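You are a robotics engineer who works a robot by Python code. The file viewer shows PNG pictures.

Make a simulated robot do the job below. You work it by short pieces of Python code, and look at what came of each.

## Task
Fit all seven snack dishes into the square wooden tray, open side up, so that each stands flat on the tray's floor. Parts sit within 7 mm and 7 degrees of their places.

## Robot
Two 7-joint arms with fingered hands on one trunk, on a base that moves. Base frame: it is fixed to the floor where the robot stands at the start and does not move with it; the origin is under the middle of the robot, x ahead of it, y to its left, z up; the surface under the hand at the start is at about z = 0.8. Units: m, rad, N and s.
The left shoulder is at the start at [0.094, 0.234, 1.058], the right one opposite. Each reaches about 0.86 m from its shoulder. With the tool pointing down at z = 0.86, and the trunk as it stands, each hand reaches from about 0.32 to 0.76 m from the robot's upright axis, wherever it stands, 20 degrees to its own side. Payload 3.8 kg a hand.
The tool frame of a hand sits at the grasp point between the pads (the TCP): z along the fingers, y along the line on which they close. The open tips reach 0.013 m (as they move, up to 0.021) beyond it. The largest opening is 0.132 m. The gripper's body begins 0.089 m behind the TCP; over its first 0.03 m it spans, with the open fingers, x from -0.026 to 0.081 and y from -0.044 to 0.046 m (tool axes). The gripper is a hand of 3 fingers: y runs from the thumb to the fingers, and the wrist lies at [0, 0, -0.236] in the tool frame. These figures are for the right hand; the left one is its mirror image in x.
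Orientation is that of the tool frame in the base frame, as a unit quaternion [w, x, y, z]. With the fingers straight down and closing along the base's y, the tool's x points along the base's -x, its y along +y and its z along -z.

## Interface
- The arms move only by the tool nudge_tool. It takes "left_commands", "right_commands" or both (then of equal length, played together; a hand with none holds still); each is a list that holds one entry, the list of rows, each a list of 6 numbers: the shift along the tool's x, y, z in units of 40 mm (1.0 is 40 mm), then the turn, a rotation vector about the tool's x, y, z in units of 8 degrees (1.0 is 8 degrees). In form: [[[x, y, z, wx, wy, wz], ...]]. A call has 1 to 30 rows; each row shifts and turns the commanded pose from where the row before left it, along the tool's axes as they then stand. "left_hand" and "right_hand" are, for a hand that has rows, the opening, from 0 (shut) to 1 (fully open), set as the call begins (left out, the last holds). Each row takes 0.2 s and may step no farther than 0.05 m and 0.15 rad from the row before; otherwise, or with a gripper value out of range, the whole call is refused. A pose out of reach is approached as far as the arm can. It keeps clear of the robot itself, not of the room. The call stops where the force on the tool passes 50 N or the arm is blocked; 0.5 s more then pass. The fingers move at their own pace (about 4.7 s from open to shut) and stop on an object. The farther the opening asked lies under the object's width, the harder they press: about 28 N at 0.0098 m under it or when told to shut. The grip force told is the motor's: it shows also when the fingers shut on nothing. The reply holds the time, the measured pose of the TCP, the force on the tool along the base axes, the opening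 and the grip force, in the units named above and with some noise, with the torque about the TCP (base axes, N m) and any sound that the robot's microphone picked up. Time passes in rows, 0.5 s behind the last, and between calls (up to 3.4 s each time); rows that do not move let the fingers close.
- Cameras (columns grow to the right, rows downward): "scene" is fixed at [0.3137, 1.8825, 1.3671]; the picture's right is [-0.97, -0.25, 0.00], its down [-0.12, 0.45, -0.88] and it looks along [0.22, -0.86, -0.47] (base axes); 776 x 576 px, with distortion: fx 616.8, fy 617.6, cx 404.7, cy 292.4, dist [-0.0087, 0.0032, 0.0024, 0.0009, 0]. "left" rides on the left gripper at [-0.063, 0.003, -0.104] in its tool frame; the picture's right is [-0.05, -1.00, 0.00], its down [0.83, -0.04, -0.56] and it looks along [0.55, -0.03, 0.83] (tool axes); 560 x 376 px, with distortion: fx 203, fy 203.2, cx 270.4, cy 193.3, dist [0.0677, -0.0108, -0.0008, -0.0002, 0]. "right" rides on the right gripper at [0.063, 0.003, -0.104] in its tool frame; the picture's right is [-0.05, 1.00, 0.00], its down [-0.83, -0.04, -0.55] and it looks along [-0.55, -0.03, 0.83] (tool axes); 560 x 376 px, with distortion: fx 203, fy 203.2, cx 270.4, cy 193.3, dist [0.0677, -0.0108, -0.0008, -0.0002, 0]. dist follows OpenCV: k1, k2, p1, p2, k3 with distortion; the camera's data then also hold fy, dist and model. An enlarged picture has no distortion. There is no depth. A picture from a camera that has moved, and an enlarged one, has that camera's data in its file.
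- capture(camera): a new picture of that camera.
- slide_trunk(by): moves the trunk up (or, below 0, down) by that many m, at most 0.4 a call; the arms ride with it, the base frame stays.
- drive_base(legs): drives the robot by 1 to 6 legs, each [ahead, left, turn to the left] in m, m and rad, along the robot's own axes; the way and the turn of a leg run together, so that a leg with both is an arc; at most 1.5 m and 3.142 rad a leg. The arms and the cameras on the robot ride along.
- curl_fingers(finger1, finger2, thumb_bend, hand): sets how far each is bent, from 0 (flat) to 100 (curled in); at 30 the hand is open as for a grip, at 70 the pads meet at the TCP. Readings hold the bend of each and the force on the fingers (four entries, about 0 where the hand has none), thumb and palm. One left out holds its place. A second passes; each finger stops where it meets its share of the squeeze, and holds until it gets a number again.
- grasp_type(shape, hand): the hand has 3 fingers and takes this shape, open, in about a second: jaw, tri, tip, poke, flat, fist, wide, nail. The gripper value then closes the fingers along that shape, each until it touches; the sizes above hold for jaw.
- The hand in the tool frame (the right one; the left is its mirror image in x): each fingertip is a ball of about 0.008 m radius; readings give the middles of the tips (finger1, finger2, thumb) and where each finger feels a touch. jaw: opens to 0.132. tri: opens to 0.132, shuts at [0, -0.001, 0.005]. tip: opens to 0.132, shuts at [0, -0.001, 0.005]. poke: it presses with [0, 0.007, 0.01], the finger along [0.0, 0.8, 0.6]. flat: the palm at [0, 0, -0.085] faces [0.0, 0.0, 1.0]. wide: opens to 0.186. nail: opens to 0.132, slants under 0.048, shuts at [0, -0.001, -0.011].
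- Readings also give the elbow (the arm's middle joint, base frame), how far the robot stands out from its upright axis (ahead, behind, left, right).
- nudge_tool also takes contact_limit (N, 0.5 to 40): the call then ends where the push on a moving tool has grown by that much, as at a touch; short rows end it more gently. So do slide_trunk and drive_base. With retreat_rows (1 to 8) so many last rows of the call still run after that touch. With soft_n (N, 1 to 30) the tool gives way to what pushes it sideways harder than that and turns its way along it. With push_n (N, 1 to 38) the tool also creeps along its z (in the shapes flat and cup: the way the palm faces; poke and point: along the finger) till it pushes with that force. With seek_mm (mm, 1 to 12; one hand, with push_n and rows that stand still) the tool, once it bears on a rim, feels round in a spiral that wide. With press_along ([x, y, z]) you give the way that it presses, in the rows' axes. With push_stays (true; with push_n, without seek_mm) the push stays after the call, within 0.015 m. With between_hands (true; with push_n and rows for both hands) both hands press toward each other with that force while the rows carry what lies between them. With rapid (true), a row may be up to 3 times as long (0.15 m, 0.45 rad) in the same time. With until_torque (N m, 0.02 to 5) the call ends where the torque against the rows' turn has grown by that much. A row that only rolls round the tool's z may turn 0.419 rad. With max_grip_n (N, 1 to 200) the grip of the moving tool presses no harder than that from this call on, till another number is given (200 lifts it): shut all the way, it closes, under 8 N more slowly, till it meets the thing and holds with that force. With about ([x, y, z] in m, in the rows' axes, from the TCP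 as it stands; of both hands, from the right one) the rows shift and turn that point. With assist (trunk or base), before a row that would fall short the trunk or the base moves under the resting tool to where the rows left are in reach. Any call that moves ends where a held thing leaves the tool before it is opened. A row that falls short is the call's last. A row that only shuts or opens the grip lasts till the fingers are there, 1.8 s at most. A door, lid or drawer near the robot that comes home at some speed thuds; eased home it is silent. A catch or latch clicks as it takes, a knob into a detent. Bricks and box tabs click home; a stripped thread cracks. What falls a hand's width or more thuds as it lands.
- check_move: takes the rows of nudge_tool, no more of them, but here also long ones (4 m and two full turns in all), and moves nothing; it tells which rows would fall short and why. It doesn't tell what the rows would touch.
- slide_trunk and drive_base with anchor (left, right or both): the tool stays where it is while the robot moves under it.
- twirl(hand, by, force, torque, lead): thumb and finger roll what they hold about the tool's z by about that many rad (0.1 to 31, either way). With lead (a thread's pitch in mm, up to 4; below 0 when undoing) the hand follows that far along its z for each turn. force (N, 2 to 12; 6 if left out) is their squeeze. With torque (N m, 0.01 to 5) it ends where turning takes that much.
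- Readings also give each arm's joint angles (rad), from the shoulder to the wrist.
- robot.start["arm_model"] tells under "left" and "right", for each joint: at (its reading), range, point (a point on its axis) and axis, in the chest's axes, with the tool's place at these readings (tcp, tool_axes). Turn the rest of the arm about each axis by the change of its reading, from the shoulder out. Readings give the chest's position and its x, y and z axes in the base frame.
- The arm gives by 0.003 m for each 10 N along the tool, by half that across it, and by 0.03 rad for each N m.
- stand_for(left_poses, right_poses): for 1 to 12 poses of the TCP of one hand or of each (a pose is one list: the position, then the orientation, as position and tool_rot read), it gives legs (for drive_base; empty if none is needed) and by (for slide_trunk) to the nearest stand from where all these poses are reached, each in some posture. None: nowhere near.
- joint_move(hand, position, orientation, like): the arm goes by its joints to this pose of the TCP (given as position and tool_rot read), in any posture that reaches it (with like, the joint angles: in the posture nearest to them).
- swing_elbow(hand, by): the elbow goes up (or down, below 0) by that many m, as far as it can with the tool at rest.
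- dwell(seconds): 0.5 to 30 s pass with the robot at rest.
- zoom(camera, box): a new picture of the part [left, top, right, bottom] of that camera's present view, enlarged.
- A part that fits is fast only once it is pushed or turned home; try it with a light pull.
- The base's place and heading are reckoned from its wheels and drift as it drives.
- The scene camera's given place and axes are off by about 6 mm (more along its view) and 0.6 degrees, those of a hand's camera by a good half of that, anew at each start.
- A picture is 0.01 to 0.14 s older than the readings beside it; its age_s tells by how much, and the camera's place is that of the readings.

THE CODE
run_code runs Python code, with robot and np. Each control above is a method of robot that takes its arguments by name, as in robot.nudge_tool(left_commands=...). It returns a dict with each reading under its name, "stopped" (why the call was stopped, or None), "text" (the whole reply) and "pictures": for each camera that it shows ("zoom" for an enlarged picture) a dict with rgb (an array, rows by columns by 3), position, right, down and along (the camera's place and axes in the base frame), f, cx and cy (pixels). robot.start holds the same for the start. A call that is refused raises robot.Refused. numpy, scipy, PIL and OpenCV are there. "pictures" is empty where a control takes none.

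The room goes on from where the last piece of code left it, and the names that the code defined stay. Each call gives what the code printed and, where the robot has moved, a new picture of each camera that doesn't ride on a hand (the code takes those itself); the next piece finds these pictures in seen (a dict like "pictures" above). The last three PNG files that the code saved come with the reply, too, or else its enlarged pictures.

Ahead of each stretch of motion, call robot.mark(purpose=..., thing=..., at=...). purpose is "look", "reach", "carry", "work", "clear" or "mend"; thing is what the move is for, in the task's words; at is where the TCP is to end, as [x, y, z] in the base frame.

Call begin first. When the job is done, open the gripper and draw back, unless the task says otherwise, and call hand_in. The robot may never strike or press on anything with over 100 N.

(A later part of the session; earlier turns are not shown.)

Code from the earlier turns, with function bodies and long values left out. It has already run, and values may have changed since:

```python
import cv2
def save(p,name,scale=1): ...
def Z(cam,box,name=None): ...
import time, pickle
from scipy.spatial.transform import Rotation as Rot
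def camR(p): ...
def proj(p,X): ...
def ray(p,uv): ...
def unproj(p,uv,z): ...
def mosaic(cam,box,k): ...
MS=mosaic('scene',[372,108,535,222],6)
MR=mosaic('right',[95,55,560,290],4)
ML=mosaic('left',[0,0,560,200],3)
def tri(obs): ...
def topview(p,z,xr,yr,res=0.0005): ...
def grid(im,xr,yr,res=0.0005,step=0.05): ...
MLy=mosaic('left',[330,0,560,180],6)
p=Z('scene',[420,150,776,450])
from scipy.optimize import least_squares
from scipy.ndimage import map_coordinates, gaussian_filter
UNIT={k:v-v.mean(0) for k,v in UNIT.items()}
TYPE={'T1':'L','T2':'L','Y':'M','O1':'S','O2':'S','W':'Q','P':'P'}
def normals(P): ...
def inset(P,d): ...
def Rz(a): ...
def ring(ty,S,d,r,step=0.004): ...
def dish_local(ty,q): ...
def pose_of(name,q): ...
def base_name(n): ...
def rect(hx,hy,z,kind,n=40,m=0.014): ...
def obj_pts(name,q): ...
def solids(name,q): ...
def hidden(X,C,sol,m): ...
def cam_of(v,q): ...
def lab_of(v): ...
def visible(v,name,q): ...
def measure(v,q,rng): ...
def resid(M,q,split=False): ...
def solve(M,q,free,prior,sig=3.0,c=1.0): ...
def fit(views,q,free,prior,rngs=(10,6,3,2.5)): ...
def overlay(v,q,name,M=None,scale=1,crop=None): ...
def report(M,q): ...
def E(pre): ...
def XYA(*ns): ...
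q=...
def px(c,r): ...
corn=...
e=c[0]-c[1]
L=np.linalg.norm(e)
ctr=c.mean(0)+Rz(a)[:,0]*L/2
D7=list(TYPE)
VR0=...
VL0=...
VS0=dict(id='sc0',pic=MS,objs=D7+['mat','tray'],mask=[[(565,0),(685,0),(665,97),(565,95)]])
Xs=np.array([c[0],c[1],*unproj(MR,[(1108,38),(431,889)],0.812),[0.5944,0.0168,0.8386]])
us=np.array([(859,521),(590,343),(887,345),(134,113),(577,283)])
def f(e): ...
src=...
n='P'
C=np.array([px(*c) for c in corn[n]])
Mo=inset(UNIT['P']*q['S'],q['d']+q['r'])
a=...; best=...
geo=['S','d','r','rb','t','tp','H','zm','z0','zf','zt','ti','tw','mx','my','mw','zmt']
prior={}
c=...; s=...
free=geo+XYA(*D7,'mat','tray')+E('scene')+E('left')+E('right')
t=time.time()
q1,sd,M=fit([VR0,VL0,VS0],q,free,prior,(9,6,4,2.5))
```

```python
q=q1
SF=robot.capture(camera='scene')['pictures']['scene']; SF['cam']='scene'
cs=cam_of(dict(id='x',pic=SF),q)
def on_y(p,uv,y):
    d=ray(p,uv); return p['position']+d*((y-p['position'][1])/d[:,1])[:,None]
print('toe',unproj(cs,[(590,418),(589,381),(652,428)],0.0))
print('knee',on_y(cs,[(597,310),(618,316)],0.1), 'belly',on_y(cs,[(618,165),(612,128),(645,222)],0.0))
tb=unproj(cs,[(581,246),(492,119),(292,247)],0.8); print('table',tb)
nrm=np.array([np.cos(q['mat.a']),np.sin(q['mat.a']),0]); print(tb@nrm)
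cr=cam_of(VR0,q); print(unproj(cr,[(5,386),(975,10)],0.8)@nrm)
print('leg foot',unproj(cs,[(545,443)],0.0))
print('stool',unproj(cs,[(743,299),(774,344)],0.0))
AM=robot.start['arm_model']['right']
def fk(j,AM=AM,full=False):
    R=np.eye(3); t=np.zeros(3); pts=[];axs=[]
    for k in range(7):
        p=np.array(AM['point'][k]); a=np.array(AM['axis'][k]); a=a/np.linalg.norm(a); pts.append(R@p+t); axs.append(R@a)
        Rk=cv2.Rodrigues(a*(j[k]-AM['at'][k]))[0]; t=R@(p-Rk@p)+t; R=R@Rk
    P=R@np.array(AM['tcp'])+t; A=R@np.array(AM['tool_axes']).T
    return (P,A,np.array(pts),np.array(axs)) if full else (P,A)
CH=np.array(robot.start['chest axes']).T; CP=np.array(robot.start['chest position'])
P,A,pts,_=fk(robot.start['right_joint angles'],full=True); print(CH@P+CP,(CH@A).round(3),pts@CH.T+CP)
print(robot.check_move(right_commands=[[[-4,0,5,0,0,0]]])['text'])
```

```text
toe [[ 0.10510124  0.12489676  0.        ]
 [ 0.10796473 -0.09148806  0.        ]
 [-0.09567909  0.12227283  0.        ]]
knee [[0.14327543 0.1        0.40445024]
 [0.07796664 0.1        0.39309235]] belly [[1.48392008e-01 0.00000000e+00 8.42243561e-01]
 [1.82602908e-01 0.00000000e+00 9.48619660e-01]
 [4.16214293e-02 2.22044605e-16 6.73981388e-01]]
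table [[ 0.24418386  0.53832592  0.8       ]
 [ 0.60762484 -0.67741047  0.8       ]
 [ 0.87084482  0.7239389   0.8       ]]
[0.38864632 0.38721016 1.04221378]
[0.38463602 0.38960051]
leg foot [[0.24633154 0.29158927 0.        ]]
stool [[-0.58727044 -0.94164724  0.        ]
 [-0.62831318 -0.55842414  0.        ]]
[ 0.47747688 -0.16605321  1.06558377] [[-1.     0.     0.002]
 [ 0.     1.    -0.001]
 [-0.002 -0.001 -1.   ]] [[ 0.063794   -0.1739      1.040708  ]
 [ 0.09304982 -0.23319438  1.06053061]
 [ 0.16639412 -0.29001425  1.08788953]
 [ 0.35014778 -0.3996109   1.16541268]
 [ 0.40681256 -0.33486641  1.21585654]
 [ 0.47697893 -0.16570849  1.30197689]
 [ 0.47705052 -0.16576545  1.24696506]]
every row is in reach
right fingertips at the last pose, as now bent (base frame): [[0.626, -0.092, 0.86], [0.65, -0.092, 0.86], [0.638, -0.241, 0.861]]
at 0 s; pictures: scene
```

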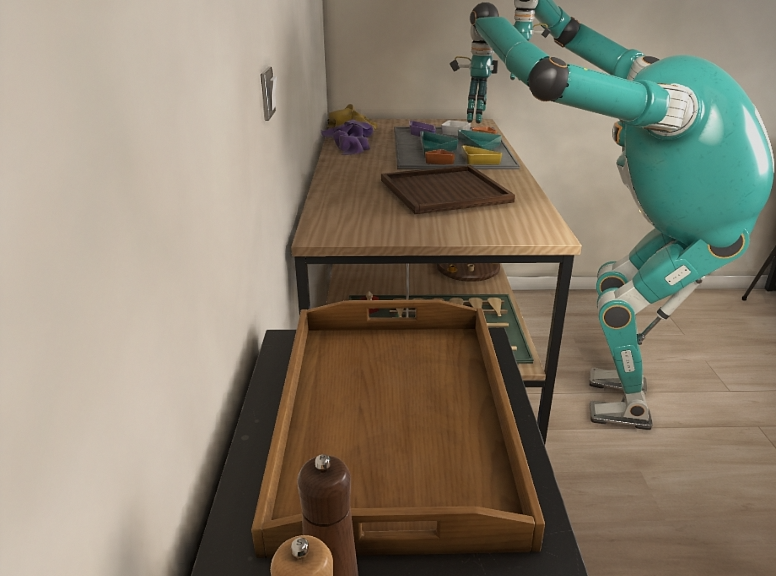

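```python
import itertools
LAY={'A':('L',[(0,0),(4,0),(2,2)]),'B':('L',[(0,4),(0,0),(2,2)]),'M':('M',[(2,4),(4,2),(4,4)]),'P':('P',[(2,4),(0,4),(1,3),(3,3)]),'S1':('S',[(3,3),(1,3),(2,2)]),'Q':('Q',[(2,2),(3,1),(4,2),(3,3)]),'S2':('S',[(4,0),(4,2),(3,1)])}
wrap=lambda a:(a+np.pi)%(2*np.pi)-np.pi
def slot(s,k,roll=0):
    ty,P=LAY[s]; P=np.roll((np.array(P)-2)/4,-roll,0)@Rz(k*np.pi/2)[:2,:2].T; e=P[1]-P[0]; a=np.arctan2(e[1],e[0])
    assert np.allclose(UNIT[ty]@Rz(a)[:2,:2].T+P.mean(0),P,atol=1e-6); return P.mean(0),a
def wallpt(ty,w,S):
    P=UNIT[ty]*S; n=normals(P)[w]; return n*(P[w]@n),n
def sdist(P,x): return max(((x-P)*normals(P)).sum(1))
stand=np.array([0.085,0.085,np.radians(33)])
sh=stand[:2]+Rz(stand[2])[:2,:2]@[0.094,-0.234]; print('shoulder',sh,'edge dist',0.388-stand[:2]@nrm[:2])
S=q['S']; Rt=Rz(q['tray.a'])[:2,:2]; tc=np.array([q['tray.x'],q['tray.y']])
poly=lambda ty,c,a:UNIT[ty]*S@Rz(a)[:2,:2].T+c
def azim(g):
    d=g-sh; r=np.linalg.norm(d); return np.arctan2(d[1],d[0])+0.85*np.arccos(min(1,r/0.625)),r
res=[]
for k in range(4):
  for Ts in (('T1','T2'),('T2','T1')):
    for Os in (('O1','O2'),('O2','O1')):
        asg={'M':'Y','A':Ts[0],'B':Ts[1],'P':'P','S1':Os[0],'Q':'W','S2':Os[1]}
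        src_p={s:poly(TYPE[n],np.array([q[n+'.x'],q[n+'.y']]),q[n+'.a']) for s,n in asg.items()}
        dst_p={s:poly(LAY[s][0],tc+Rt@slot(s,k)[0]*S,slot(s,k)[1]+q['tray.a']) for s in asg}
        opts=[]
        for s,n in asg.items():
            ty=TYPE[n]
            for roll in {'Q':(0,1,2,3),'P':(0,2)}.get(ty,(0,)):
                c,a=slot(s,k,roll); c=tc+Rt@c*S; a+=q['tray.a']
                for w in {'P':(0,2),'Q':(0,1,2,3),'M':(0,)}.get(ty,(0,1,2)):
                    g,nn=wallpt(ty,w,S); R1=Rz(q[n+'.a'])[:2,:2]; R2=Rz(a)[:2,:2]
                    g1=R1@g+[q[n+'.x'],q[n+'.y']]; n1=R1@nn; g2=R2@g+c; n2=R2@nn
                    b1={o for o in asg if o!=s and sdist(src_p[o],g1+n1*0.015)<0.018}; b2={o for o in asg if o!=s and sdist(dst_p[o],g2+n2*0.015)<0.018}
                    outer=np.abs(Rt.T@(g2+n2*0.01-tc)).max()>S/2
                    if outer and ty in 'LM': continue
                    (az1,r1),(az2,r2)=azim(g1),azim(g2)
                    for sg in(1,-1):
                        f1=az1+0.1+wrap(np.arctan2(*(sg*n1)[::-1])-az1-0.1); f2=az2+0.1+wrap(np.arctan2(*(sg*n2)[::-1])-az2-0.1)
                        if abs(f1-az1-.1)>2.5 or abs(f2-az2-.1)>2.5: continue
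                        cost=(f2-f1-0.4)**2+3*outer*(1 if ty=='S' else 1.5)+(max(0,r1-0.56)/0.02)**2+(max(0,r2-0.56)/0.02)**2+(2 if (ty=='S' and sg<0) else 0)
                        opts.append(dict(s=s,n=n,roll=roll,w=w,sg=sg,f1=f1,f2=f2,b1=b1,b2=b2,cost=cost,g1=g1,g2=g2,r1=r1,r2=r2,outer=outer))
        st={(frozenset(),-1):(0,np.pi/2+stand[2],[])}
        for step in range(7):
            ns={}
            for (done,_),(c0,f0,path) in st.items():
                for i,o in enumerate(opts):
                    if o['s'] in done or (o['b1']-done) or (o['b2']&done) or (step==0 and o['s']!='M'): continue
                    c1=c0+o['cost']+0.5*(o['f1']-f0+0.4)**2; key=(done|{o['s']},i)
                    if key not in ns or c1<ns[key][0]: ns[key]=(c1,o['f2'],path+[o])
            st=ns
        if st: b=min(st.values(),key=lambda x:x[0]); res.append((b[0],k,b[2]))
res.sort(key=lambda x:x[0]); print([(round(r[0],1),r[1]) for r in res])
for c,k,path in res[:4]:
    print('cost',round(c,2),'k',k)
    for o in path: print('  ',o['s'],o['n'],'roll',o['roll'],'w',o['w'],'sg',o['sg'],'f',round(np.degrees(o['f1'])),round(np.degrees(o['f2'])),o['g1'].round(3),o['g2'].round(3),round(o['r1'],3),round(o['r2'],3),o['outer'])
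```

```text
shoulder [ 0.29128057 -0.06005284] edge dist 0.2821507560147149
[]
at 0 s; pictures: none, as the robot has not moved
```

```python
def sdist(P,x):
    C=inset(P,0.012); return -cv2.pointPolygonTest((C*1000).astype(np.float32),tuple(map(float,x*1000)),True)/1000-0.011
def plan(stand):
  global sh
  sh=stand[:2]+Rz(stand[2])[:2,:2]@[0.094,-0.234]; res=[]
  for k in range(4):
   for Ts in (('T1','T2'),('T2','T1')):
    for Os in (('O1','O2'),('O2','O1')):
        asg={'M':'Y','A':Ts[0],'B':Ts[1],'P':'P','S1':Os[0],'Q':'W','S2':Os[1]}
        src_p={s:poly(TYPE[n],np.array([q[n+'.x'],q[n+'.y']]),q[n+'.a']) for s,n in asg.items()}
        dst_p={s:poly(LAY[s][0],tc+Rt@slot(s,k)[0]*S,slot(s,k)[1]+q['tray.a']) for s in asg}
        opts=[]
        for s,n in asg.items():
            ty=TYPE[n]
            for roll in {'Q':(0,1,2,3),'P':(0,2)}.get(ty,(0,)):
                c,a=slot(s,k,roll); c=tc+Rt@c*S; a+=q['tray.a']
                for w in {'P':(0,2),'Q':(0,1,2,3)}.get(ty,(0,1,2)):
                    g,nn=wallpt(ty,w,S); R1=Rz(q[n+'.a'])[:2,:2]; R2=Rz(a)[:2,:2]
                    g1=R1@g+[q[n+'.x'],q[n+'.y']]; n1=R1@nn; g2=R2@g+c; n2=R2@nn
                    b1={o for o in asg if o!=s and sdist(src_p[o],g1+n1*0.016)<0.016}; b2={o for o in asg if o!=s and sdist(dst_p[o],g2+n2*0.016)<0.016}
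                    outer=np.abs(Rt.T@(g2+n2*0.01-tc)).max()>S/2
                    if outer and ty in 'LM': continue
                    (az1,r1),(az2,r2)=azim(g1),azim(g2)
                    for sg in(1,-1):
                        f1=az1+0.1+wrap(np.arctan2(*(sg*n1)[::-1])-az1-0.1); f2=az2+0.1+wrap(np.arctan2(*(sg*n2)[::-1])-az2-0.1)
                        if abs(f1-az1-.1)>2.5 or abs(f2-az2-.1)>2.5: continue
                        cost=(f2-f1-0.4)**2+3*outer*(1 if ty=='S' else 1.5)+(max(0,r1-0.56)/0.02)**2+(max(0,r2-0.56)/0.02)**2+(2 if (ty=='S' and sg<0) else 0)
                        opts.append(dict(s=s,n=n,roll=roll,w=w,sg=sg,f1=f1,f2=f2,b1=b1,b2=b2,cost=cost,g1=g1,g2=g2,r1=r1,r2=r2,outer=outer))
        st={(frozenset(),-1):(0,np.pi/2+stand[2],[])}
        for step in range(7):
            ns={}
            for (done,_),(c0,f0,path) in st.items():
                for i,o in enumerate(opts):
                    if o['s'] in done or (o['b1']-done) or (o['b2']&done) or (step==0 and o['s']!='M'): continue
                    c1=c0+o['cost']+0.5*(o['f1']-f0+0.4)**2; key=(done|{o['s']},i)
                    if key not in ns or c1<ns[key][0]: ns[key]=(c1,o['f2'],path+[o])
            st=ns
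        if st: b=min(st.values(),key=lambda x:x[0]); res.append((b[0],k,b[2]))
  res.sort(key=lambda x:x[0]); return res
res=plan(stand); print([(round(r[0],1),r[1]) for r in res])
for c,k,path in res[:5]:
    print('cost',round(c,2),'k',k)
    for o in path: print('  ',o['s'],o['n'],'roll',o['roll'],'w',o['w'],'sg',o['sg'],'f',round(np.degrees(o['f1'])),round(np.degrees(o['f2'])),o['g1'].round(3),o['g2'].round(3),round(o['r1'],3),round(o['r2'],3),o['outer'])
```

```text
[(np.float64(18.2), 1), (np.float64(19.1), 1), (np.float64(19.3), 1), (np.float64(20.2), 1), (np.float64(23.3), 0), (np.float64(24.2), 0), (np.float64(25.5), 0), (np.float64(26.6), 0), (np.float64(33.0), 3), (np.float64(34.0), 3), (np.float64(34.1), 3), (np.float64(35.1), 3)]
cost 18.19 k 1
   M Y roll 0 w 0 sg -1 f 66 169 [ 0.557 -0.063] [0.525 0.278] 0.266 0.412 False
   B T1 roll 0 w 1 sg 1 f 152 79 [ 0.679 -0.106] [0.675 0.25 ] 0.391 0.493 False
   P P roll 2 w 2 sg -1 f 61 34 [ 0.802 -0.344] [0.526 0.162] 0.584 0.323 True
   A T2 roll 0 w 1 sg -1 f -15 -11 [ 0.534 -0.199] [0.627 0.321] 0.279 0.508 False
   S1 O1 roll 0 w 2 sg 1 f -40 79 [ 0.704 -0.003] [0.585 0.267] 0.417 0.44 False
   Q W roll 1 w 0 sg 1 f 81 79 [ 0.711 -0.332] [0.588 0.36 ] 0.5 0.514 False
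   S2 O2 roll 0 w 0 sg 1 f 79 124 [ 0.594 -0.308] [0.596 0.404] 0.391 0.556 True
cost 19.12 k 1
   M Y roll 0 w 0 sg -1 f 66 169 [ 0.557 -0.063] [0.525 0.278] 0.266 0.412 False
   B T2 roll 0 w 1 sg 1 f 165 79 [ 0.534 -0.199] [0.675 0.25 ] 0.279 0.493 False
   P P roll 2 w 2 sg -1 f 61 34 [ 0.802 -0.344] [0.526 0.162] 0.584 0.323 True
   A T1 roll 0 w 1 sg -1 f -28 -11 [ 0.679 -0.106] [0.627 0.321] 0.391 0.508 False
   S1 O1 roll 0 w 2 sg 1 f -40 79 [ 0.704 -0.003] [0.585 0.267] 0.417 0.44 False
   Q W roll 1 w 0 sg 1 f 81 79 [ 0.711 -0.332] [0.588 0.36 ] 0.5 0.514 False
   S2 O2 roll 0 w 0 sg 1 f 79 124 [ 0.594 -0.308] [0.596 0.404] 0.391 0.556 True
cost 19.31 k 1
   M Y roll 0 w 0 sg -1 f 66 169 [ 0.557 -0.063] [0.525 0.278] 0.266 0.412 False
   B T1 roll 0 w 1 sg 1 f 152 79 [ 0.679 -0.106] [0.675 0.25 ] 0.391 0.493 False
   P P roll 2 w 2 sg -1 f 61 34 [ 0.802 -0.344] [0.526 0.162] 0.584 0.323 True
   A T2 roll 0 w 1 sg -1 f -15 -11 [ 0.534 -0.199] [0.627 0.321] 0.279 0.508 False
   S1 O2 roll 0 w 2 sg 1 f -56 79 [ 0.607 -0.354] [0.585 0.267] 0.431 0.44 False
   Q W roll 1 w 0 sg 1 f 81 79 [ 0.711 -0.332] [0.588 0.36 ] 0.5 0.514 False
   S2 O1 roll 0 w 0 sg 1 f 95 124 [0.679 0.038] [0.596 0.404] 0.4 0.556 True
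cost 20.24 k 1
   M Y roll 0 w 0 sg -1 f 66 169 [ 0.557 -0.063] [0.525 0.278] 0.266 0.412 False
   B T2 roll 0 w 1 sg 1 f 165 79 [ 0.534 -0.199] [0.675 0.25 ] 0.279 0.493 False
   P P roll 2 w 2 sg -1 f 61 34 [ 0.802 -0.344] [0.526 0.162] 0.584 0.323 True
   A T1 roll 0 w 1 sg -1 f -28 -11 [ 0.679 -0.106] [0.627 0.321] 0.391 0.508 False
   S1 O2 roll 0 w 2 sg 1 f -56 79 [ 0.607 -0.354] [0.585 0.267] 0.431 0.44 False
   Q W roll 1 w 0 sg 1 f 81 79 [ 0.711 -0.332] [0.588 0.36 ] 0.5 0.514 False
   S2 O1 roll 0 w 0 sg 1 f 95 124 [0.679 0.038] [0.596 0.404] 0.4 0.556 True
cost 23.27 k 0
   M Y roll 0 w 0 sg -1 f 66 79 [ 0.557 -0.063] [0.632 0.351] 0.266 0.534 False
   S2 O2 roll 0 w 1 sg -1 f 34 -11 [ 0.564 -0.346] [0.711 0.274] 0.395 0.536 False
   B T2 roll 0 w 1 sg -1 f -15 169 [ 0.534 -0.199] [0.604 0.201] 0.279 0.407 False
   A T1 roll 0 w 1 sg 1 f 152 79 [ 0.679 -0.106] [0.675 0.25 ] 0.391 0.493 False
   Q W roll 3 w 0 sg 1 f 81 169 [ 0.711 -0.332] [0.624 0.306] 0.5 0.495 False
   S1 O1 roll 0 w 0 sg 1 f 95 124 [0.679 0.038] [0.579 0.315] 0.4 0.472 False
   P P roll 0 w 0 sg 1 f 61 124 [ 0.833 -0.288] [0.516 0.35 ] 0.587 0.468 True
at 0 s; pictures: none, as the robot has not moved
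```

```python
def toolR(phi,tilt=0.):
    y=np.array([np.cos(phi),np.sin(phi),0]); z=np.array([0,0,-1.]); R=np.c_[np.cross(y,z),y,z]
    return R@Rot.from_rotvec([tilt,0,0]).as_matrix()   # tilt>0: fingers point toward -y, hand leans to +y
def quat(R): x=Rot.from_matrix(R).as_quat(); return [float(x[3]),*map(float,x[:3])]
def Rq(w): return Rot.from_quat([*w[1:],w[0]]).as_matrix()
path=res[0][2]; TILT=np.arctan(q['tp']/q['H'])
def poses(path,z,st=None):
    out=[]
    for o in path:
        for g,f in((o['g1'],o['f1']),(o['g2'],o['f2'])):
            p=np.r_[g,z]; R=toolR(f,o['sg']*TILT)
            if st is not None: A=Rz(st[2]).T; p=A@(p-[st[0],st[1],0]); R=A@R
            out.append([*map(float,p),*quat(R)])
    return out
ps=poses(path,0.832); r=robot.stand_for(right_poses=ps[:8]+ps[10:]); print(r['text'])
for st in ([0.085,0.085,33],[0.09,0.07,30],[0.10,0.07,25],[0.11,0.07,17]):
    st=np.array([st[0],st[1],np.radians(st[2])])
    for z in (0.832,0.90):
        ps=poses(path,z,st); r=robot.stand_for(right_poses=ps[:8]+ps[10:]); print(st,z,r['text'])
```

```text
legs: [[0.075, 0.0, 0.0], [0.0, 0.0, 1.047]]
by: -0.1
[0.085      0.085      0.57595865] 0.832 legs: [[0.075, -0.075, 0.0], [0.0, 0.0, 0.262]]
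by: -0.2
[0.085      0.085      0.57595865] 0.9 legs: [[0.075, 0.0, 0.0]]
by: -0.1
[0.09       0.07       0.52359878] 0.832 legs: [[0.0, 0.0, 0.262]]
by: 0.0
[0.09       0.07       0.52359878] 0.9 legs: [[0.0, 0.0, 0.262]]
by: 0.0
[0.1        0.07       0.43633231] 0.832 legs: [[0.075, 0.0, 0.0], [0.0, 0.0, 0.262]]
by: -0.2
[0.1        0.07       0.43633231] 0.9 legs: [[0.075, 0.0, 0.0], [0.0, 0.0, 0.262]]
by: -0.1
[0.11       0.07       0.29670597] 0.832 legs: [[0.075, 0.075, 0.0]]
by: 0.0
[0.11       0.07       0.29670597] 0.9 legs: [[0.075, 0.0, 0.0], [0.0, 0.0, 0.262]]
by: -0.1
at 0 s; pictures: scene
```

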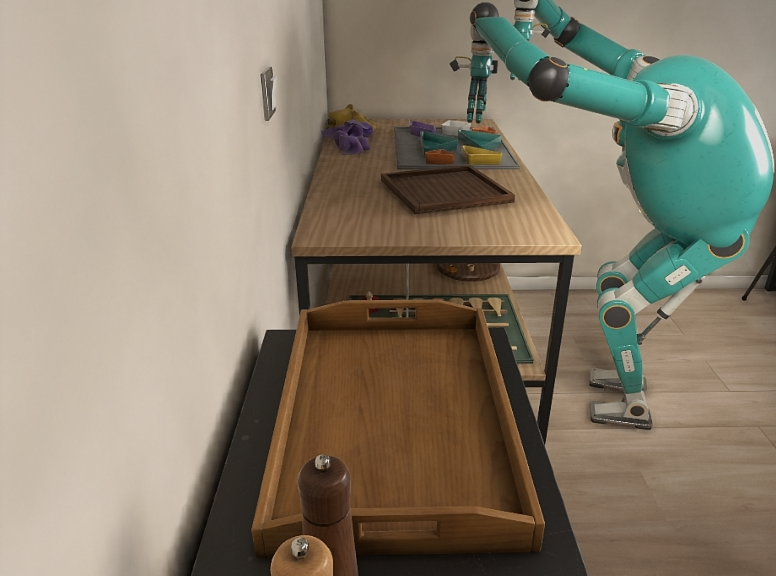

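```python
RNG=np.array(AM['range'])
def ik(p,R,j0,CH=CH,CP=CP,m=0.03):
    pc=CH.T@(p-CP); Rc=CH.T@R; j=np.array(j0,float)
    for it in range(150):
        P,A,pts,axs=fk(j,full=True); e=np.r_[pc-P,0.3*Rot.from_matrix(Rc@A.T).as_rotvec()]
        if np.linalg.norm(e)<2e-4: break
        J=np.vstack([np.cross(axs,P-pts).T,0.3*axs.T]); act=np.ones(7)
        for _ in range(3):
            Ja=J*act; d=Ja.T@np.linalg.solve(Ja@Ja.T+4e-4*np.eye(6),e)
            bad=((j<=RNG[:,0]+m+1e-6)&(d<0))|((j>=RNG[:,1]-m-1e-6)&(d>0))
            if not bad.any(): break
            act[bad]=0
        d*=min(1,0.2/max(1e-9,abs(d).max())); j=np.clip(j+d,RNG[:,0]+m,RNG[:,1]-m)
    return j,np.linalg.norm(e)
st=np.array([0.085,0.085,np.radians(33)])
for i,ps in enumerate(poses(path,0.832,st)):
    j,e=ik(np.array(ps[:3]),Rq(ps[3:]),AM['at']); r=robot.stand_for(right_poses=[ps])
    print(path[i//2]['s'],i%2,np.round(ps[:3],3),j.round(2),round(e,4),r['text'].replace('\n',' '))
```

```text
M 0 [ 0.315 -0.381  0.832] [ 1.57  2.27 -1.3   2.48  1.76 -1.04  0.03] 0.0 legs: [] by: 0.0
M 1 [ 0.475 -0.078  0.832] [ 1.82  0.93 -1.1   1.83  1.64 -1.63 -1.07] 0.0 legs: [] by: 0.0
B 0 [ 0.394 -0.484  0.832] [ 1.48  2.08 -1.21  2.07  1.71 -1.22 -1.65] 0.0001 legs: [] by: 0.0
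B 1 [ 0.585 -0.183  0.832] [ 1.93  0.96 -1.26  1.39  1.61 -1.69  0.06] 0.0001 legs: [[0.075, 0.0, 0.0]] by: 0.0
P 0 [ 0.367 -0.75   0.832] [ 1.58  1.93 -1.67  0.9   2.3  -1.29 -1.27] 0.0001 legs: [[0.075, -0.075, 0.0]] by: 0.0
P 1 [ 0.412 -0.176  0.832] [ 1.87  1.33 -1.26  2.33  1.54 -1.47  1.43] 0.0001 legs: [] by: 0.0
A 0 [ 0.222 -0.482  0.832] [ 1.52  2.54 -1.5   2.48  1.65 -1.01  1.18] 0.0272 legs: [] by: 0.0
A 1 [ 0.583 -0.097  0.832] [ 2.02  0.84 -1.36  1.49  1.54 -1.56  1.86] 0.0002 legs: [] by: 0.0
S1 0 [ 0.471 -0.411  0.832] [ 1.75  1.76 -1.34  1.78  1.87 -1.37  1.68] 0.0 legs: [] by: 0.0
S1 1 [ 0.519 -0.12   0.832] [ 1.95  0.93 -1.28  1.66  1.65 -1.67  0.36] 0.0001 legs: [] by: 0.0
Q 0 [ 0.297 -0.691  0.832] [ 1.61  2.21 -1.63  1.53  1.91 -1.24 -1.2 ] 0.0 legs: [] by: 0.0
Q 1 [ 0.571 -0.043  0.832] [ 2.03  0.64 -1.31  1.24  1.62 -1.68  0.25] 0.0001 legs: [[0.075, 0.0, 0.0]] by: 0.0
S2 0 [ 0.213 -0.606  0.832] [ 1.71  2.53 -1.7   2.03  1.77 -1.21 -0.97] 0.0001 legs: [] by: 0.0
S2 1 [ 0.603 -0.01   0.832] [ 2.06  0.49 -1.29  1.05  1.51 -1.68 -0.59] 0.0 legs: [[0.075, 0.0, 0.0]] by: 0.0
at 0 s; pictures: scene
```

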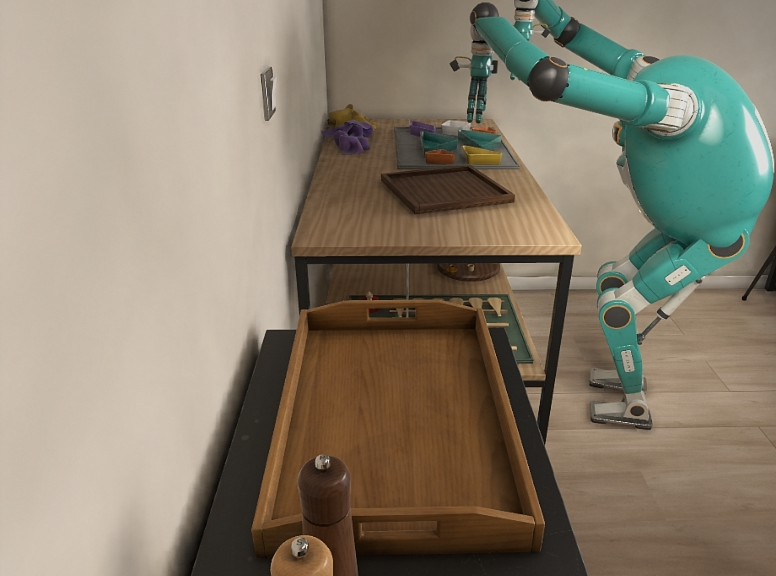

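```python
def rows_from(seq):
    rows=[]
    for (p0,R0),(p1,R1) in zip(seq[:-1],seq[1:]):
        rows.append([*map(float,R0.T@(p1-p0)/0.04),*map(float,Rot.from_matrix(R0.T@R1).as_rotvec()/np.radians(8))])
    return rows
P0=np.array(robot.start['right_position']); R0t=Rq(robot.start['right_tool_rot'])
def simulate(path,st,verbose=True):
    A=Rz(st[2]).T; T=lambda g,z,f,t:(A@(np.r_[g,z]-[st[0],st[1],0]),A@toolR(f,t))
    for part in (path[:3],path[3:5],path[5:]):
        seq=[(P0,R0t)]; lab=[]
        for o in part:
            t=o['sg']*TILT
            for g,f,nm in((o['g1'],o['f1'],'pick'),(o['g2'],o['f2'],'put')):
                for z in (0.885,0.831,0.885): seq.append(T(g,z,f,t)); lab.append(o['s']+nm)
        try: r=robot.check_move(right_commands=[rows_from(seq)])['text']
        except robot.Refused as e: r=str(e)
        print('  ',[o['s'] for o in part],r.split('right fingertips')[0].strip())
for st in ([0.085,0.085,33],[0.07,0.08,30],[0.09,0.09,25],[0.10,0.10,20]):
    st=np.array([st[0],st[1],np.radians(st[2])]); print(st,'edge',0.388-st[:2]@nrm[:2],'sh',st[:2]+Rz(st[2])[:2,:2]@[0.094,-0.234]); simulate(path,st)
```

```text
[0.085      0.085      0.57595865] edge 0.2821507560147149 sh [ 0.29128057 -0.06005284]
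   ['M', 'B', 'P'] every row is in reach
   ['A', 'S1'] right hand would fall short: row 1, 2, 3 (row 1: joint 2, 4 at its end (1 is at the shoulder); short by 0.058 m and 0.314 rad; another posture of the arm reaches the last pose; with assist the robot looks for a place from which the rows are in reach)
   ['Q', 'S2'] right hand would fall short: row 7, 9 (row 7: joint 2 at its end (1 is at the shoulder); short by 0.021 m and 0.0 rad; another posture of the arm reaches the last pose; with assist the robot looks for a place from which the rows are in reach)
[0.07       0.08       0.52359878] edge 0.2979549688394798 sh [ 0.26840639 -0.07564994]
   ['M', 'B', 'P'] every row is in reach
   ['A', 'S1'] right hand would fall short: row 1 (row 1: joint 2 at its end (1 is at the shoulder); short by 0.004 m and 0.017 rad; another posture of the arm reaches the last pose; with assist the robot looks for a place from which the rows are in reach)
   ['Q', 'S2'] every row is in reach
[0.09       0.09       0.43633231] edge 0.2759243298979335 sh [ 0.27408561 -0.08234991]
   ['M', 'B', 'P'] every row is in reach
   ['A', 'S1'] every row is in reach
   ['Q', 'S2'] right hand would fall short: row 11, 12 (row 11: the arm would meet the other arm; short by 0.034 m and 0.0 rad; another posture of the arm reaches the last pose; with assist the robot looks for a place from which the rows are in reach)
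[0.1        0.1        0.34906585] edge 0.2634714776643705 sh [ 0.26836382 -0.08773818]
   ['M', 'B', 'P'] every row is in reach
   ['A', 'S1'] every row is in reach
   ['Q', 'S2'] right hand would fall short: row 4, 5, 6, 10, 11, 12 (row 4: the arm would meet the other arm; short by 0.007 m and 0.0 rad; no clear posture reaches the last pose from here; it does with the base 0.1 m ahead and 0.0 to the left; it does with the tool turned by [0.506, 0.122, 0.0] rad about the base axes; with assist the robot looks for a place from which the rows are in reach)
at 0 s; pictures: scene
```

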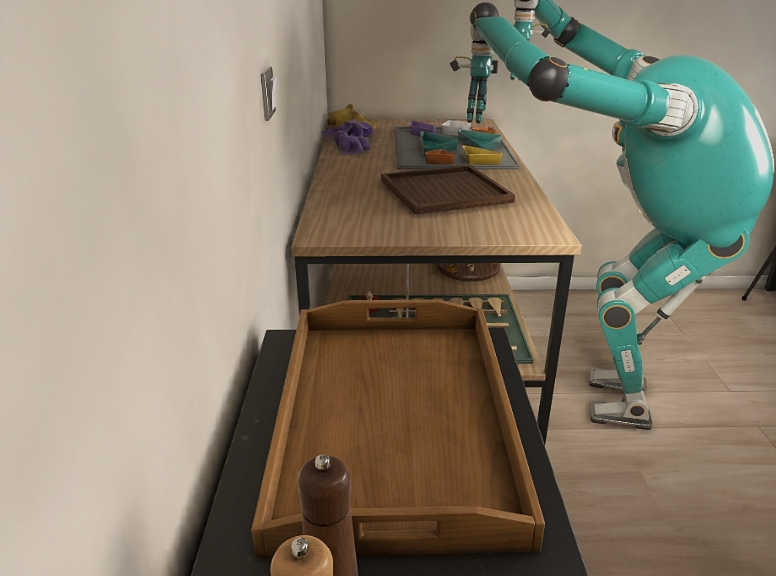

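```python
def simulate(path,st):
    A=Rz(st[2]).T; T=lambda g,z,f,t:(A@(np.r_[g,z]-[st[0],st[1],0]),A@toolR(f,t))
    for part in (path[:3],path[3:5],path[5:]):
        seq=[(P0,R0t)]
        for o in part:
            t=o['sg']*TILT
            for g,f,nm in((o['g1'],o['f1'],'pick'),(o['g2'],o['f2'],'put')):
                for z in (0.89,0.831,0.89): seq.append(T(g,z,f,t))
        rows=rows_from(seq); lr=[[1.5,3,0,0,0,0]]+[[0]*6]*(len(rows)-1)
        try: r=robot.check_move(right_commands=[rows],left_commands=[lr])['text']
        except robot.Refused as e: r=str(e)
        print('  ',[o['s'] for o in part],r.split('\n')[0][:150])
for st in ([0.08,0.075,24],[0.094,0.057,24],[0.065,0.075,24],[0.095,0.075,24],[0.08,0.09,24],[0.08,0.06,24]):
    st=np.array([st[0],st[1],np.radians(st[2])]); print(st,'edge',0.388-st[:2]@nrm[:2],'sh',st[:2]+Rz(st[2])[:2,:2]@[0.094,-0.234]); simulate(path,st)
```

```text
[0.08       0.075      0.41887902] edge 0.2898147148942862 sh [ 0.26104965 -0.10053639]
   ['M', 'B', 'P'] every row is in reach
   ['A', 'S1'] every row is in reach
   ['Q', 'S2'] every row is in reach
[0.094      0.057      0.41887902] edge 0.28158093144915247 sh [ 0.27504965 -0.11853639]
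   ['M', 'B', 'P'] every row is in reach
   ['A', 'S1'] every row is in reach
   ['Q', 'S2'] right hand would fall short: row 10, 12 (row 10: the arm is stretched; short by 0.004 m and 0.0 rad; no clear posture reaches the last pose from here;
[0.065      0.075      0.41887902] edge 0.3041813949562613 sh [ 0.24604965 -0.10053639]
   ['M', 'B', 'P'] every row is in reach
   ['A', 'S1'] every row is in reach
   ['Q', 'S2'] right hand would fall short: row 10, 12 (row 10: the arm is stretched; short by 0.004 m and 0.0 rad; no clear posture reaches the last pose from here;
[0.095      0.075      0.41887902] edge 0.275448034832311 sh [ 0.27604965 -0.10053639]
   ['M', 'B', 'P'] every row is in reach
   ['A', 'S1'] every row is in reach
   ['Q', 'S2'] every row is in reach
[0.08       0.09       0.41887902] edge 0.2855021166059169 sh [ 0.26104965 -0.08553639]
   ['M', 'B', 'P'] every row is in reach
   ['A', 'S1'] every row is in reach
   ['Q', 'S2'] every row is in reach
[0.08       0.06       0.41887902] edge 0.29412731318265545 sh [ 0.26104965 -0.11553639]
   ['M', 'B', 'P'] every row is in reach
   ['A', 'S1'] every row is in reach
   ['Q', 'S2'] right hand would fall short: row 10, 11, 12 (row 10: the arm is stretched; short by 0.009 m and 0.017 rad; no clear posture reaches the last pose from
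at 0 s; pictures: scene
```

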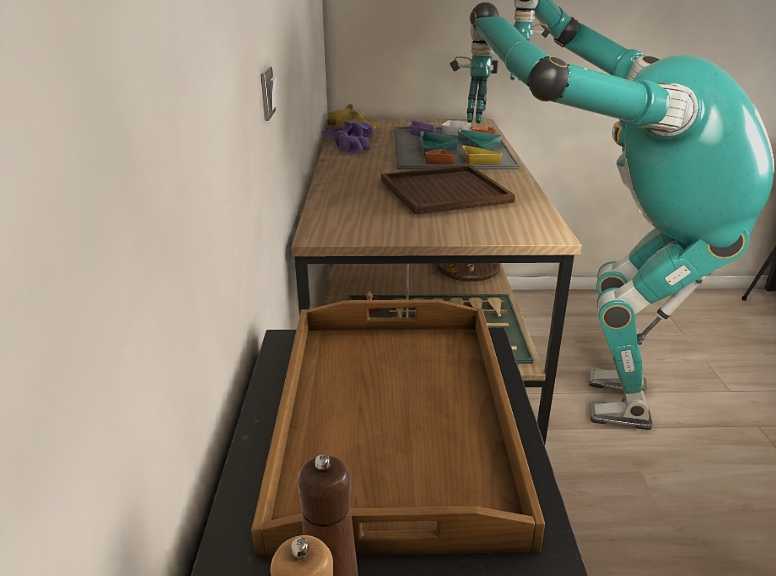

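```python
robot.mark(purpose='reach',thing='yellow snack dish',at=[0.59,0.137,1.065])
r=robot.drive_base(legs=[[0.104,0.067,float(np.radians(25))]]); print(r['text']); last=r
MR1=mosaic('right',[0,30,560,330],3); save(MR1,'a.png')
ML1=mosaic('left',[200,0,560,250],3); save(ML1,'b.png')
```

```text
time: 1.8
left_position: [0.4994, 0.4882, 1.0075]
left_tool_rot: [0.0, -0.223, 0.975, 0.0]
left_wrist_force: [0.1, 0.0, 0.2]
left_ft_torque: [-0.01, -0.04, 0.02]
left_width: 0.1317
left_gripper_force: 0.0
left_shape: jaw
left_bend: [30.0, 30.0, 30.0]
left_finger forces: [0.0, 0.1, 0.1, 0.0, 0.1, 0.0]
left_fingertips: [[-0.0123, 0.074, 0.0054], [0.0119, 0.0733, 0.0052], [0.0, -0.0752, 0.0039]]
left_joint angles: [2.131, 1.094, -1.061, 1.503, -1.372, 1.925, -0.616]
left_elbow: [0.2438, 0.5983, 1.1364]
right_position: [0.5873, 0.1417, 1.0653]
right_tool_rot: [0.0, -0.222, 0.975, 0.0]
right_wrist_force: [0.0, -0.1, 0.7]
right_ft_torque: [-0.02, -0.01, 0.01]
right_width: 0.1321
right_gripper_force: 0.0
right_shape: jaw
right_bend: [30.0, 30.0, 30.0]
right_finger forces: [0.1, 0.1, 0.0, 0.0, 0.0, 0.0]
right_fingertips: [[0.0112, 0.0746, 0.005], [-0.0123, 0.0737, 0.0046], [-0.0007, -0.0748, 0.0036]]
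right_joint angles: [2.238, 1.138, -0.997, 1.679, 1.943, -2.011, -0.394]
right_elbow: [0.5719, -0.1239, 1.1642]
trunk travel left (down, up): [-0.351, 0.131]
robot x, y, heading: [0.0836, 0.0874, 0.442]
stands out: [0.635, 0.28, 0.466, 0.474]
chest position: [0.1264, 0.1057, 1.0506]
chest axes: [[0.7887, 0.3789, -0.4842], [-0.4328, 0.9015, 0.0004], [0.4366, 0.2093, 0.875]]
at 2 s; pictures: scene, a.png, b.png
```

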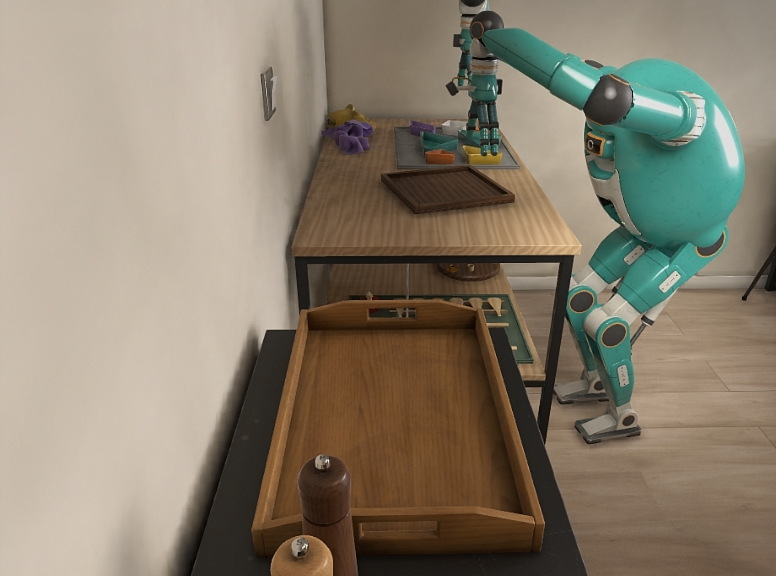

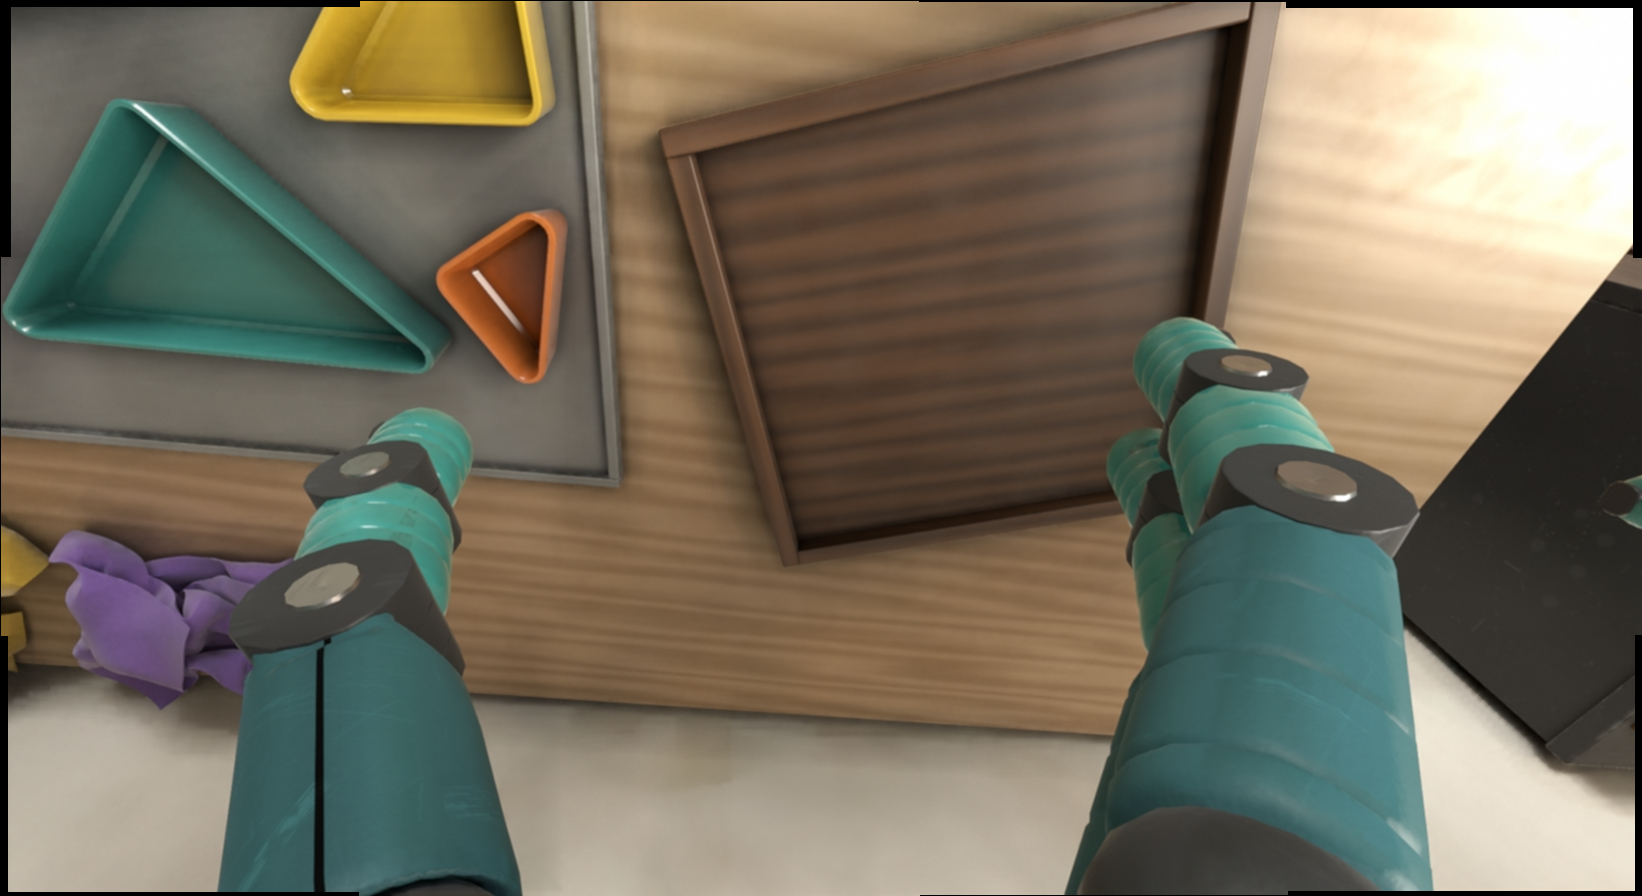

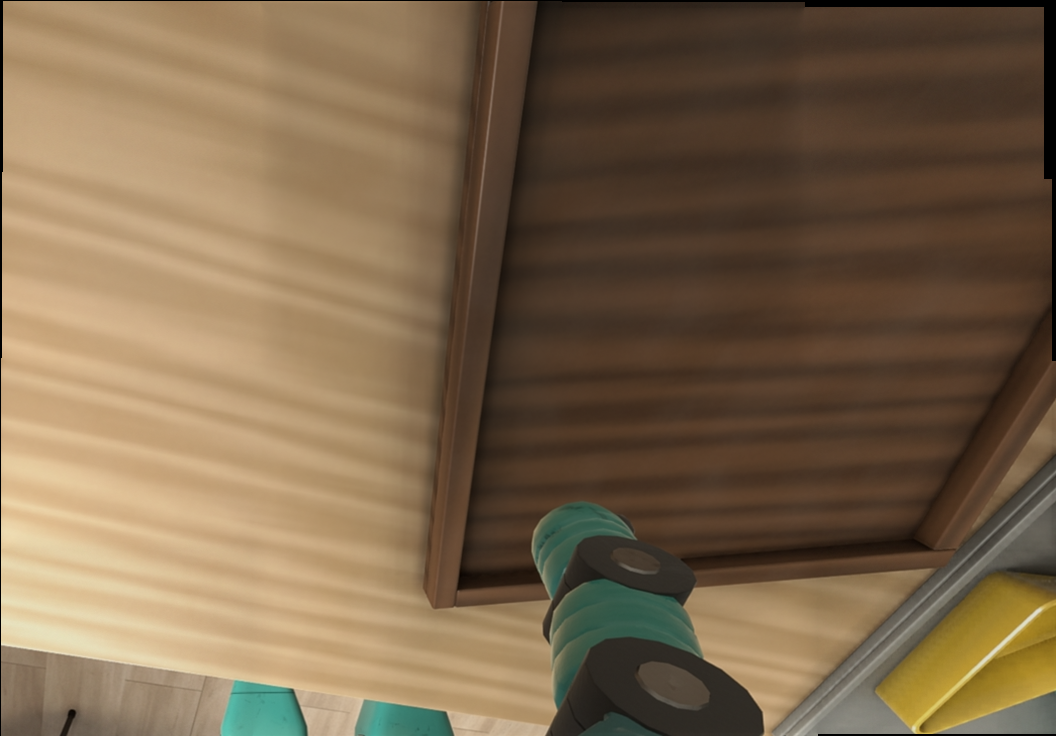

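```python
def tool(r,h='right'): return np.array(r[h+'_position']),Rq(r[h+'_tool_rot'])
p,R=tool(last); c=cam_of(dict(id='x',pic=MR1),q)
for uv,x in (((1246,366),0.023),((1317,480),0.025),((365,463),0.011),((322,584),0.013),((1185,365),0.0112),((421,455),-0.0007)):
    d=ray(c,uv)[0]@R; o=(c['position']-p)@R; print(uv,(o+d*(x-o[0])/d[0]).round(4))
def fmask(pic,r,h='right'):
    p,R=tool(r,h); out=[]
    for tip in np.array(r[h+'_fingertips']):
        s=1 if abs(tip[0])>0.006 else -1; d=tip+[0,0.001*s,-0.02]; b=np.array([tip[0]*1.15,0.033*s,-0.092]); m=d*0.6+b*0.4+[0,0.010*s,0]
        ch=[(tip,0.0095),(d,0.0145),(m,0.018),(b,0.018)]
        U=Rot.random(150,random_state=0).apply([1,0,0])
        for (a,ra),(e,re) in zip(ch[:-1],ch[1:]):
            X=np.vstack([a+ra*U,e+re*U])@R.T+p; X=X[(X-pic['position'])@pic['along']>0.008]
            out.append(cv2.convexHull(proj(pic,X).clip(-9000,9000).astype(np.int32)).reshape(-1,2))
    return out
VR1=dict(id='r1',pic=MR1,objs=['Y','O1','T1','mat','tray'],mask=fmask(MR1,last))
VL1=dict(id='l1',pic=ML1,objs=['Y','mat','tray'],mask=fmask(ML1,last,'left'))
views=[VR0,VL0,VS0,VR1,VL1]
prior.update({'s0.x':(0,0.004),'s0.y':(0,0.004),'s0.a':(0,0.01)})
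def vprior(v):
    for i,k in enumerate(E(v['id'])): prior[k]=(0,0.0003 if i<3 else 0.0008)
    return E(v['id'])
free=geo+XYA(*D7,'mat','tray','s0')+E('scene')+E('left')+E('right')+sum([vprior(v) for v in views if v['pic']['cam']!='scene'],[])
# coarse: shift of the new stand against the old model
VR1['stand']=VL1['stand']='s1'
qq,sd,M=fit([VR1,VL1],q,XYA('s1'),{},(20,12,6,3)); print([qq[k] for k in XYA('s1')]); report(M,qq)
overlay(VR1,qq,'a.png')
im=MR1['rgb'].copy(); cv2.polylines(im,VR1['mask'],True,(255,0,0),2); save(im,'b.png',0.6)
```

```text
(1246, 366) [ 0.023   0.066  -0.0196]
(1317, 480) [ 0.025   0.0536 -0.0514]
(365, 463) [ 0.011  -0.0708 -0.0152]
(322, 584) [ 0.013  -0.0562 -0.0475]
(1185, 365) [0.0112 0.0747 0.0077]
(421, 455) [-0.0007 -0.0775  0.0075]
[np.float64(-0.0010684181371366107), np.float64(-0.0002676570699830172), np.float64(-0.001407381316839203)]
r1 Y:66/0.62 O1:108/0.55 T1:180/0.53 mat:78/0.23 tray:127/0.55
l1 Y:42/1.01 mat:24/2.30 tray:60/2.35
at 2 s; pictures: a.png, b.png
```

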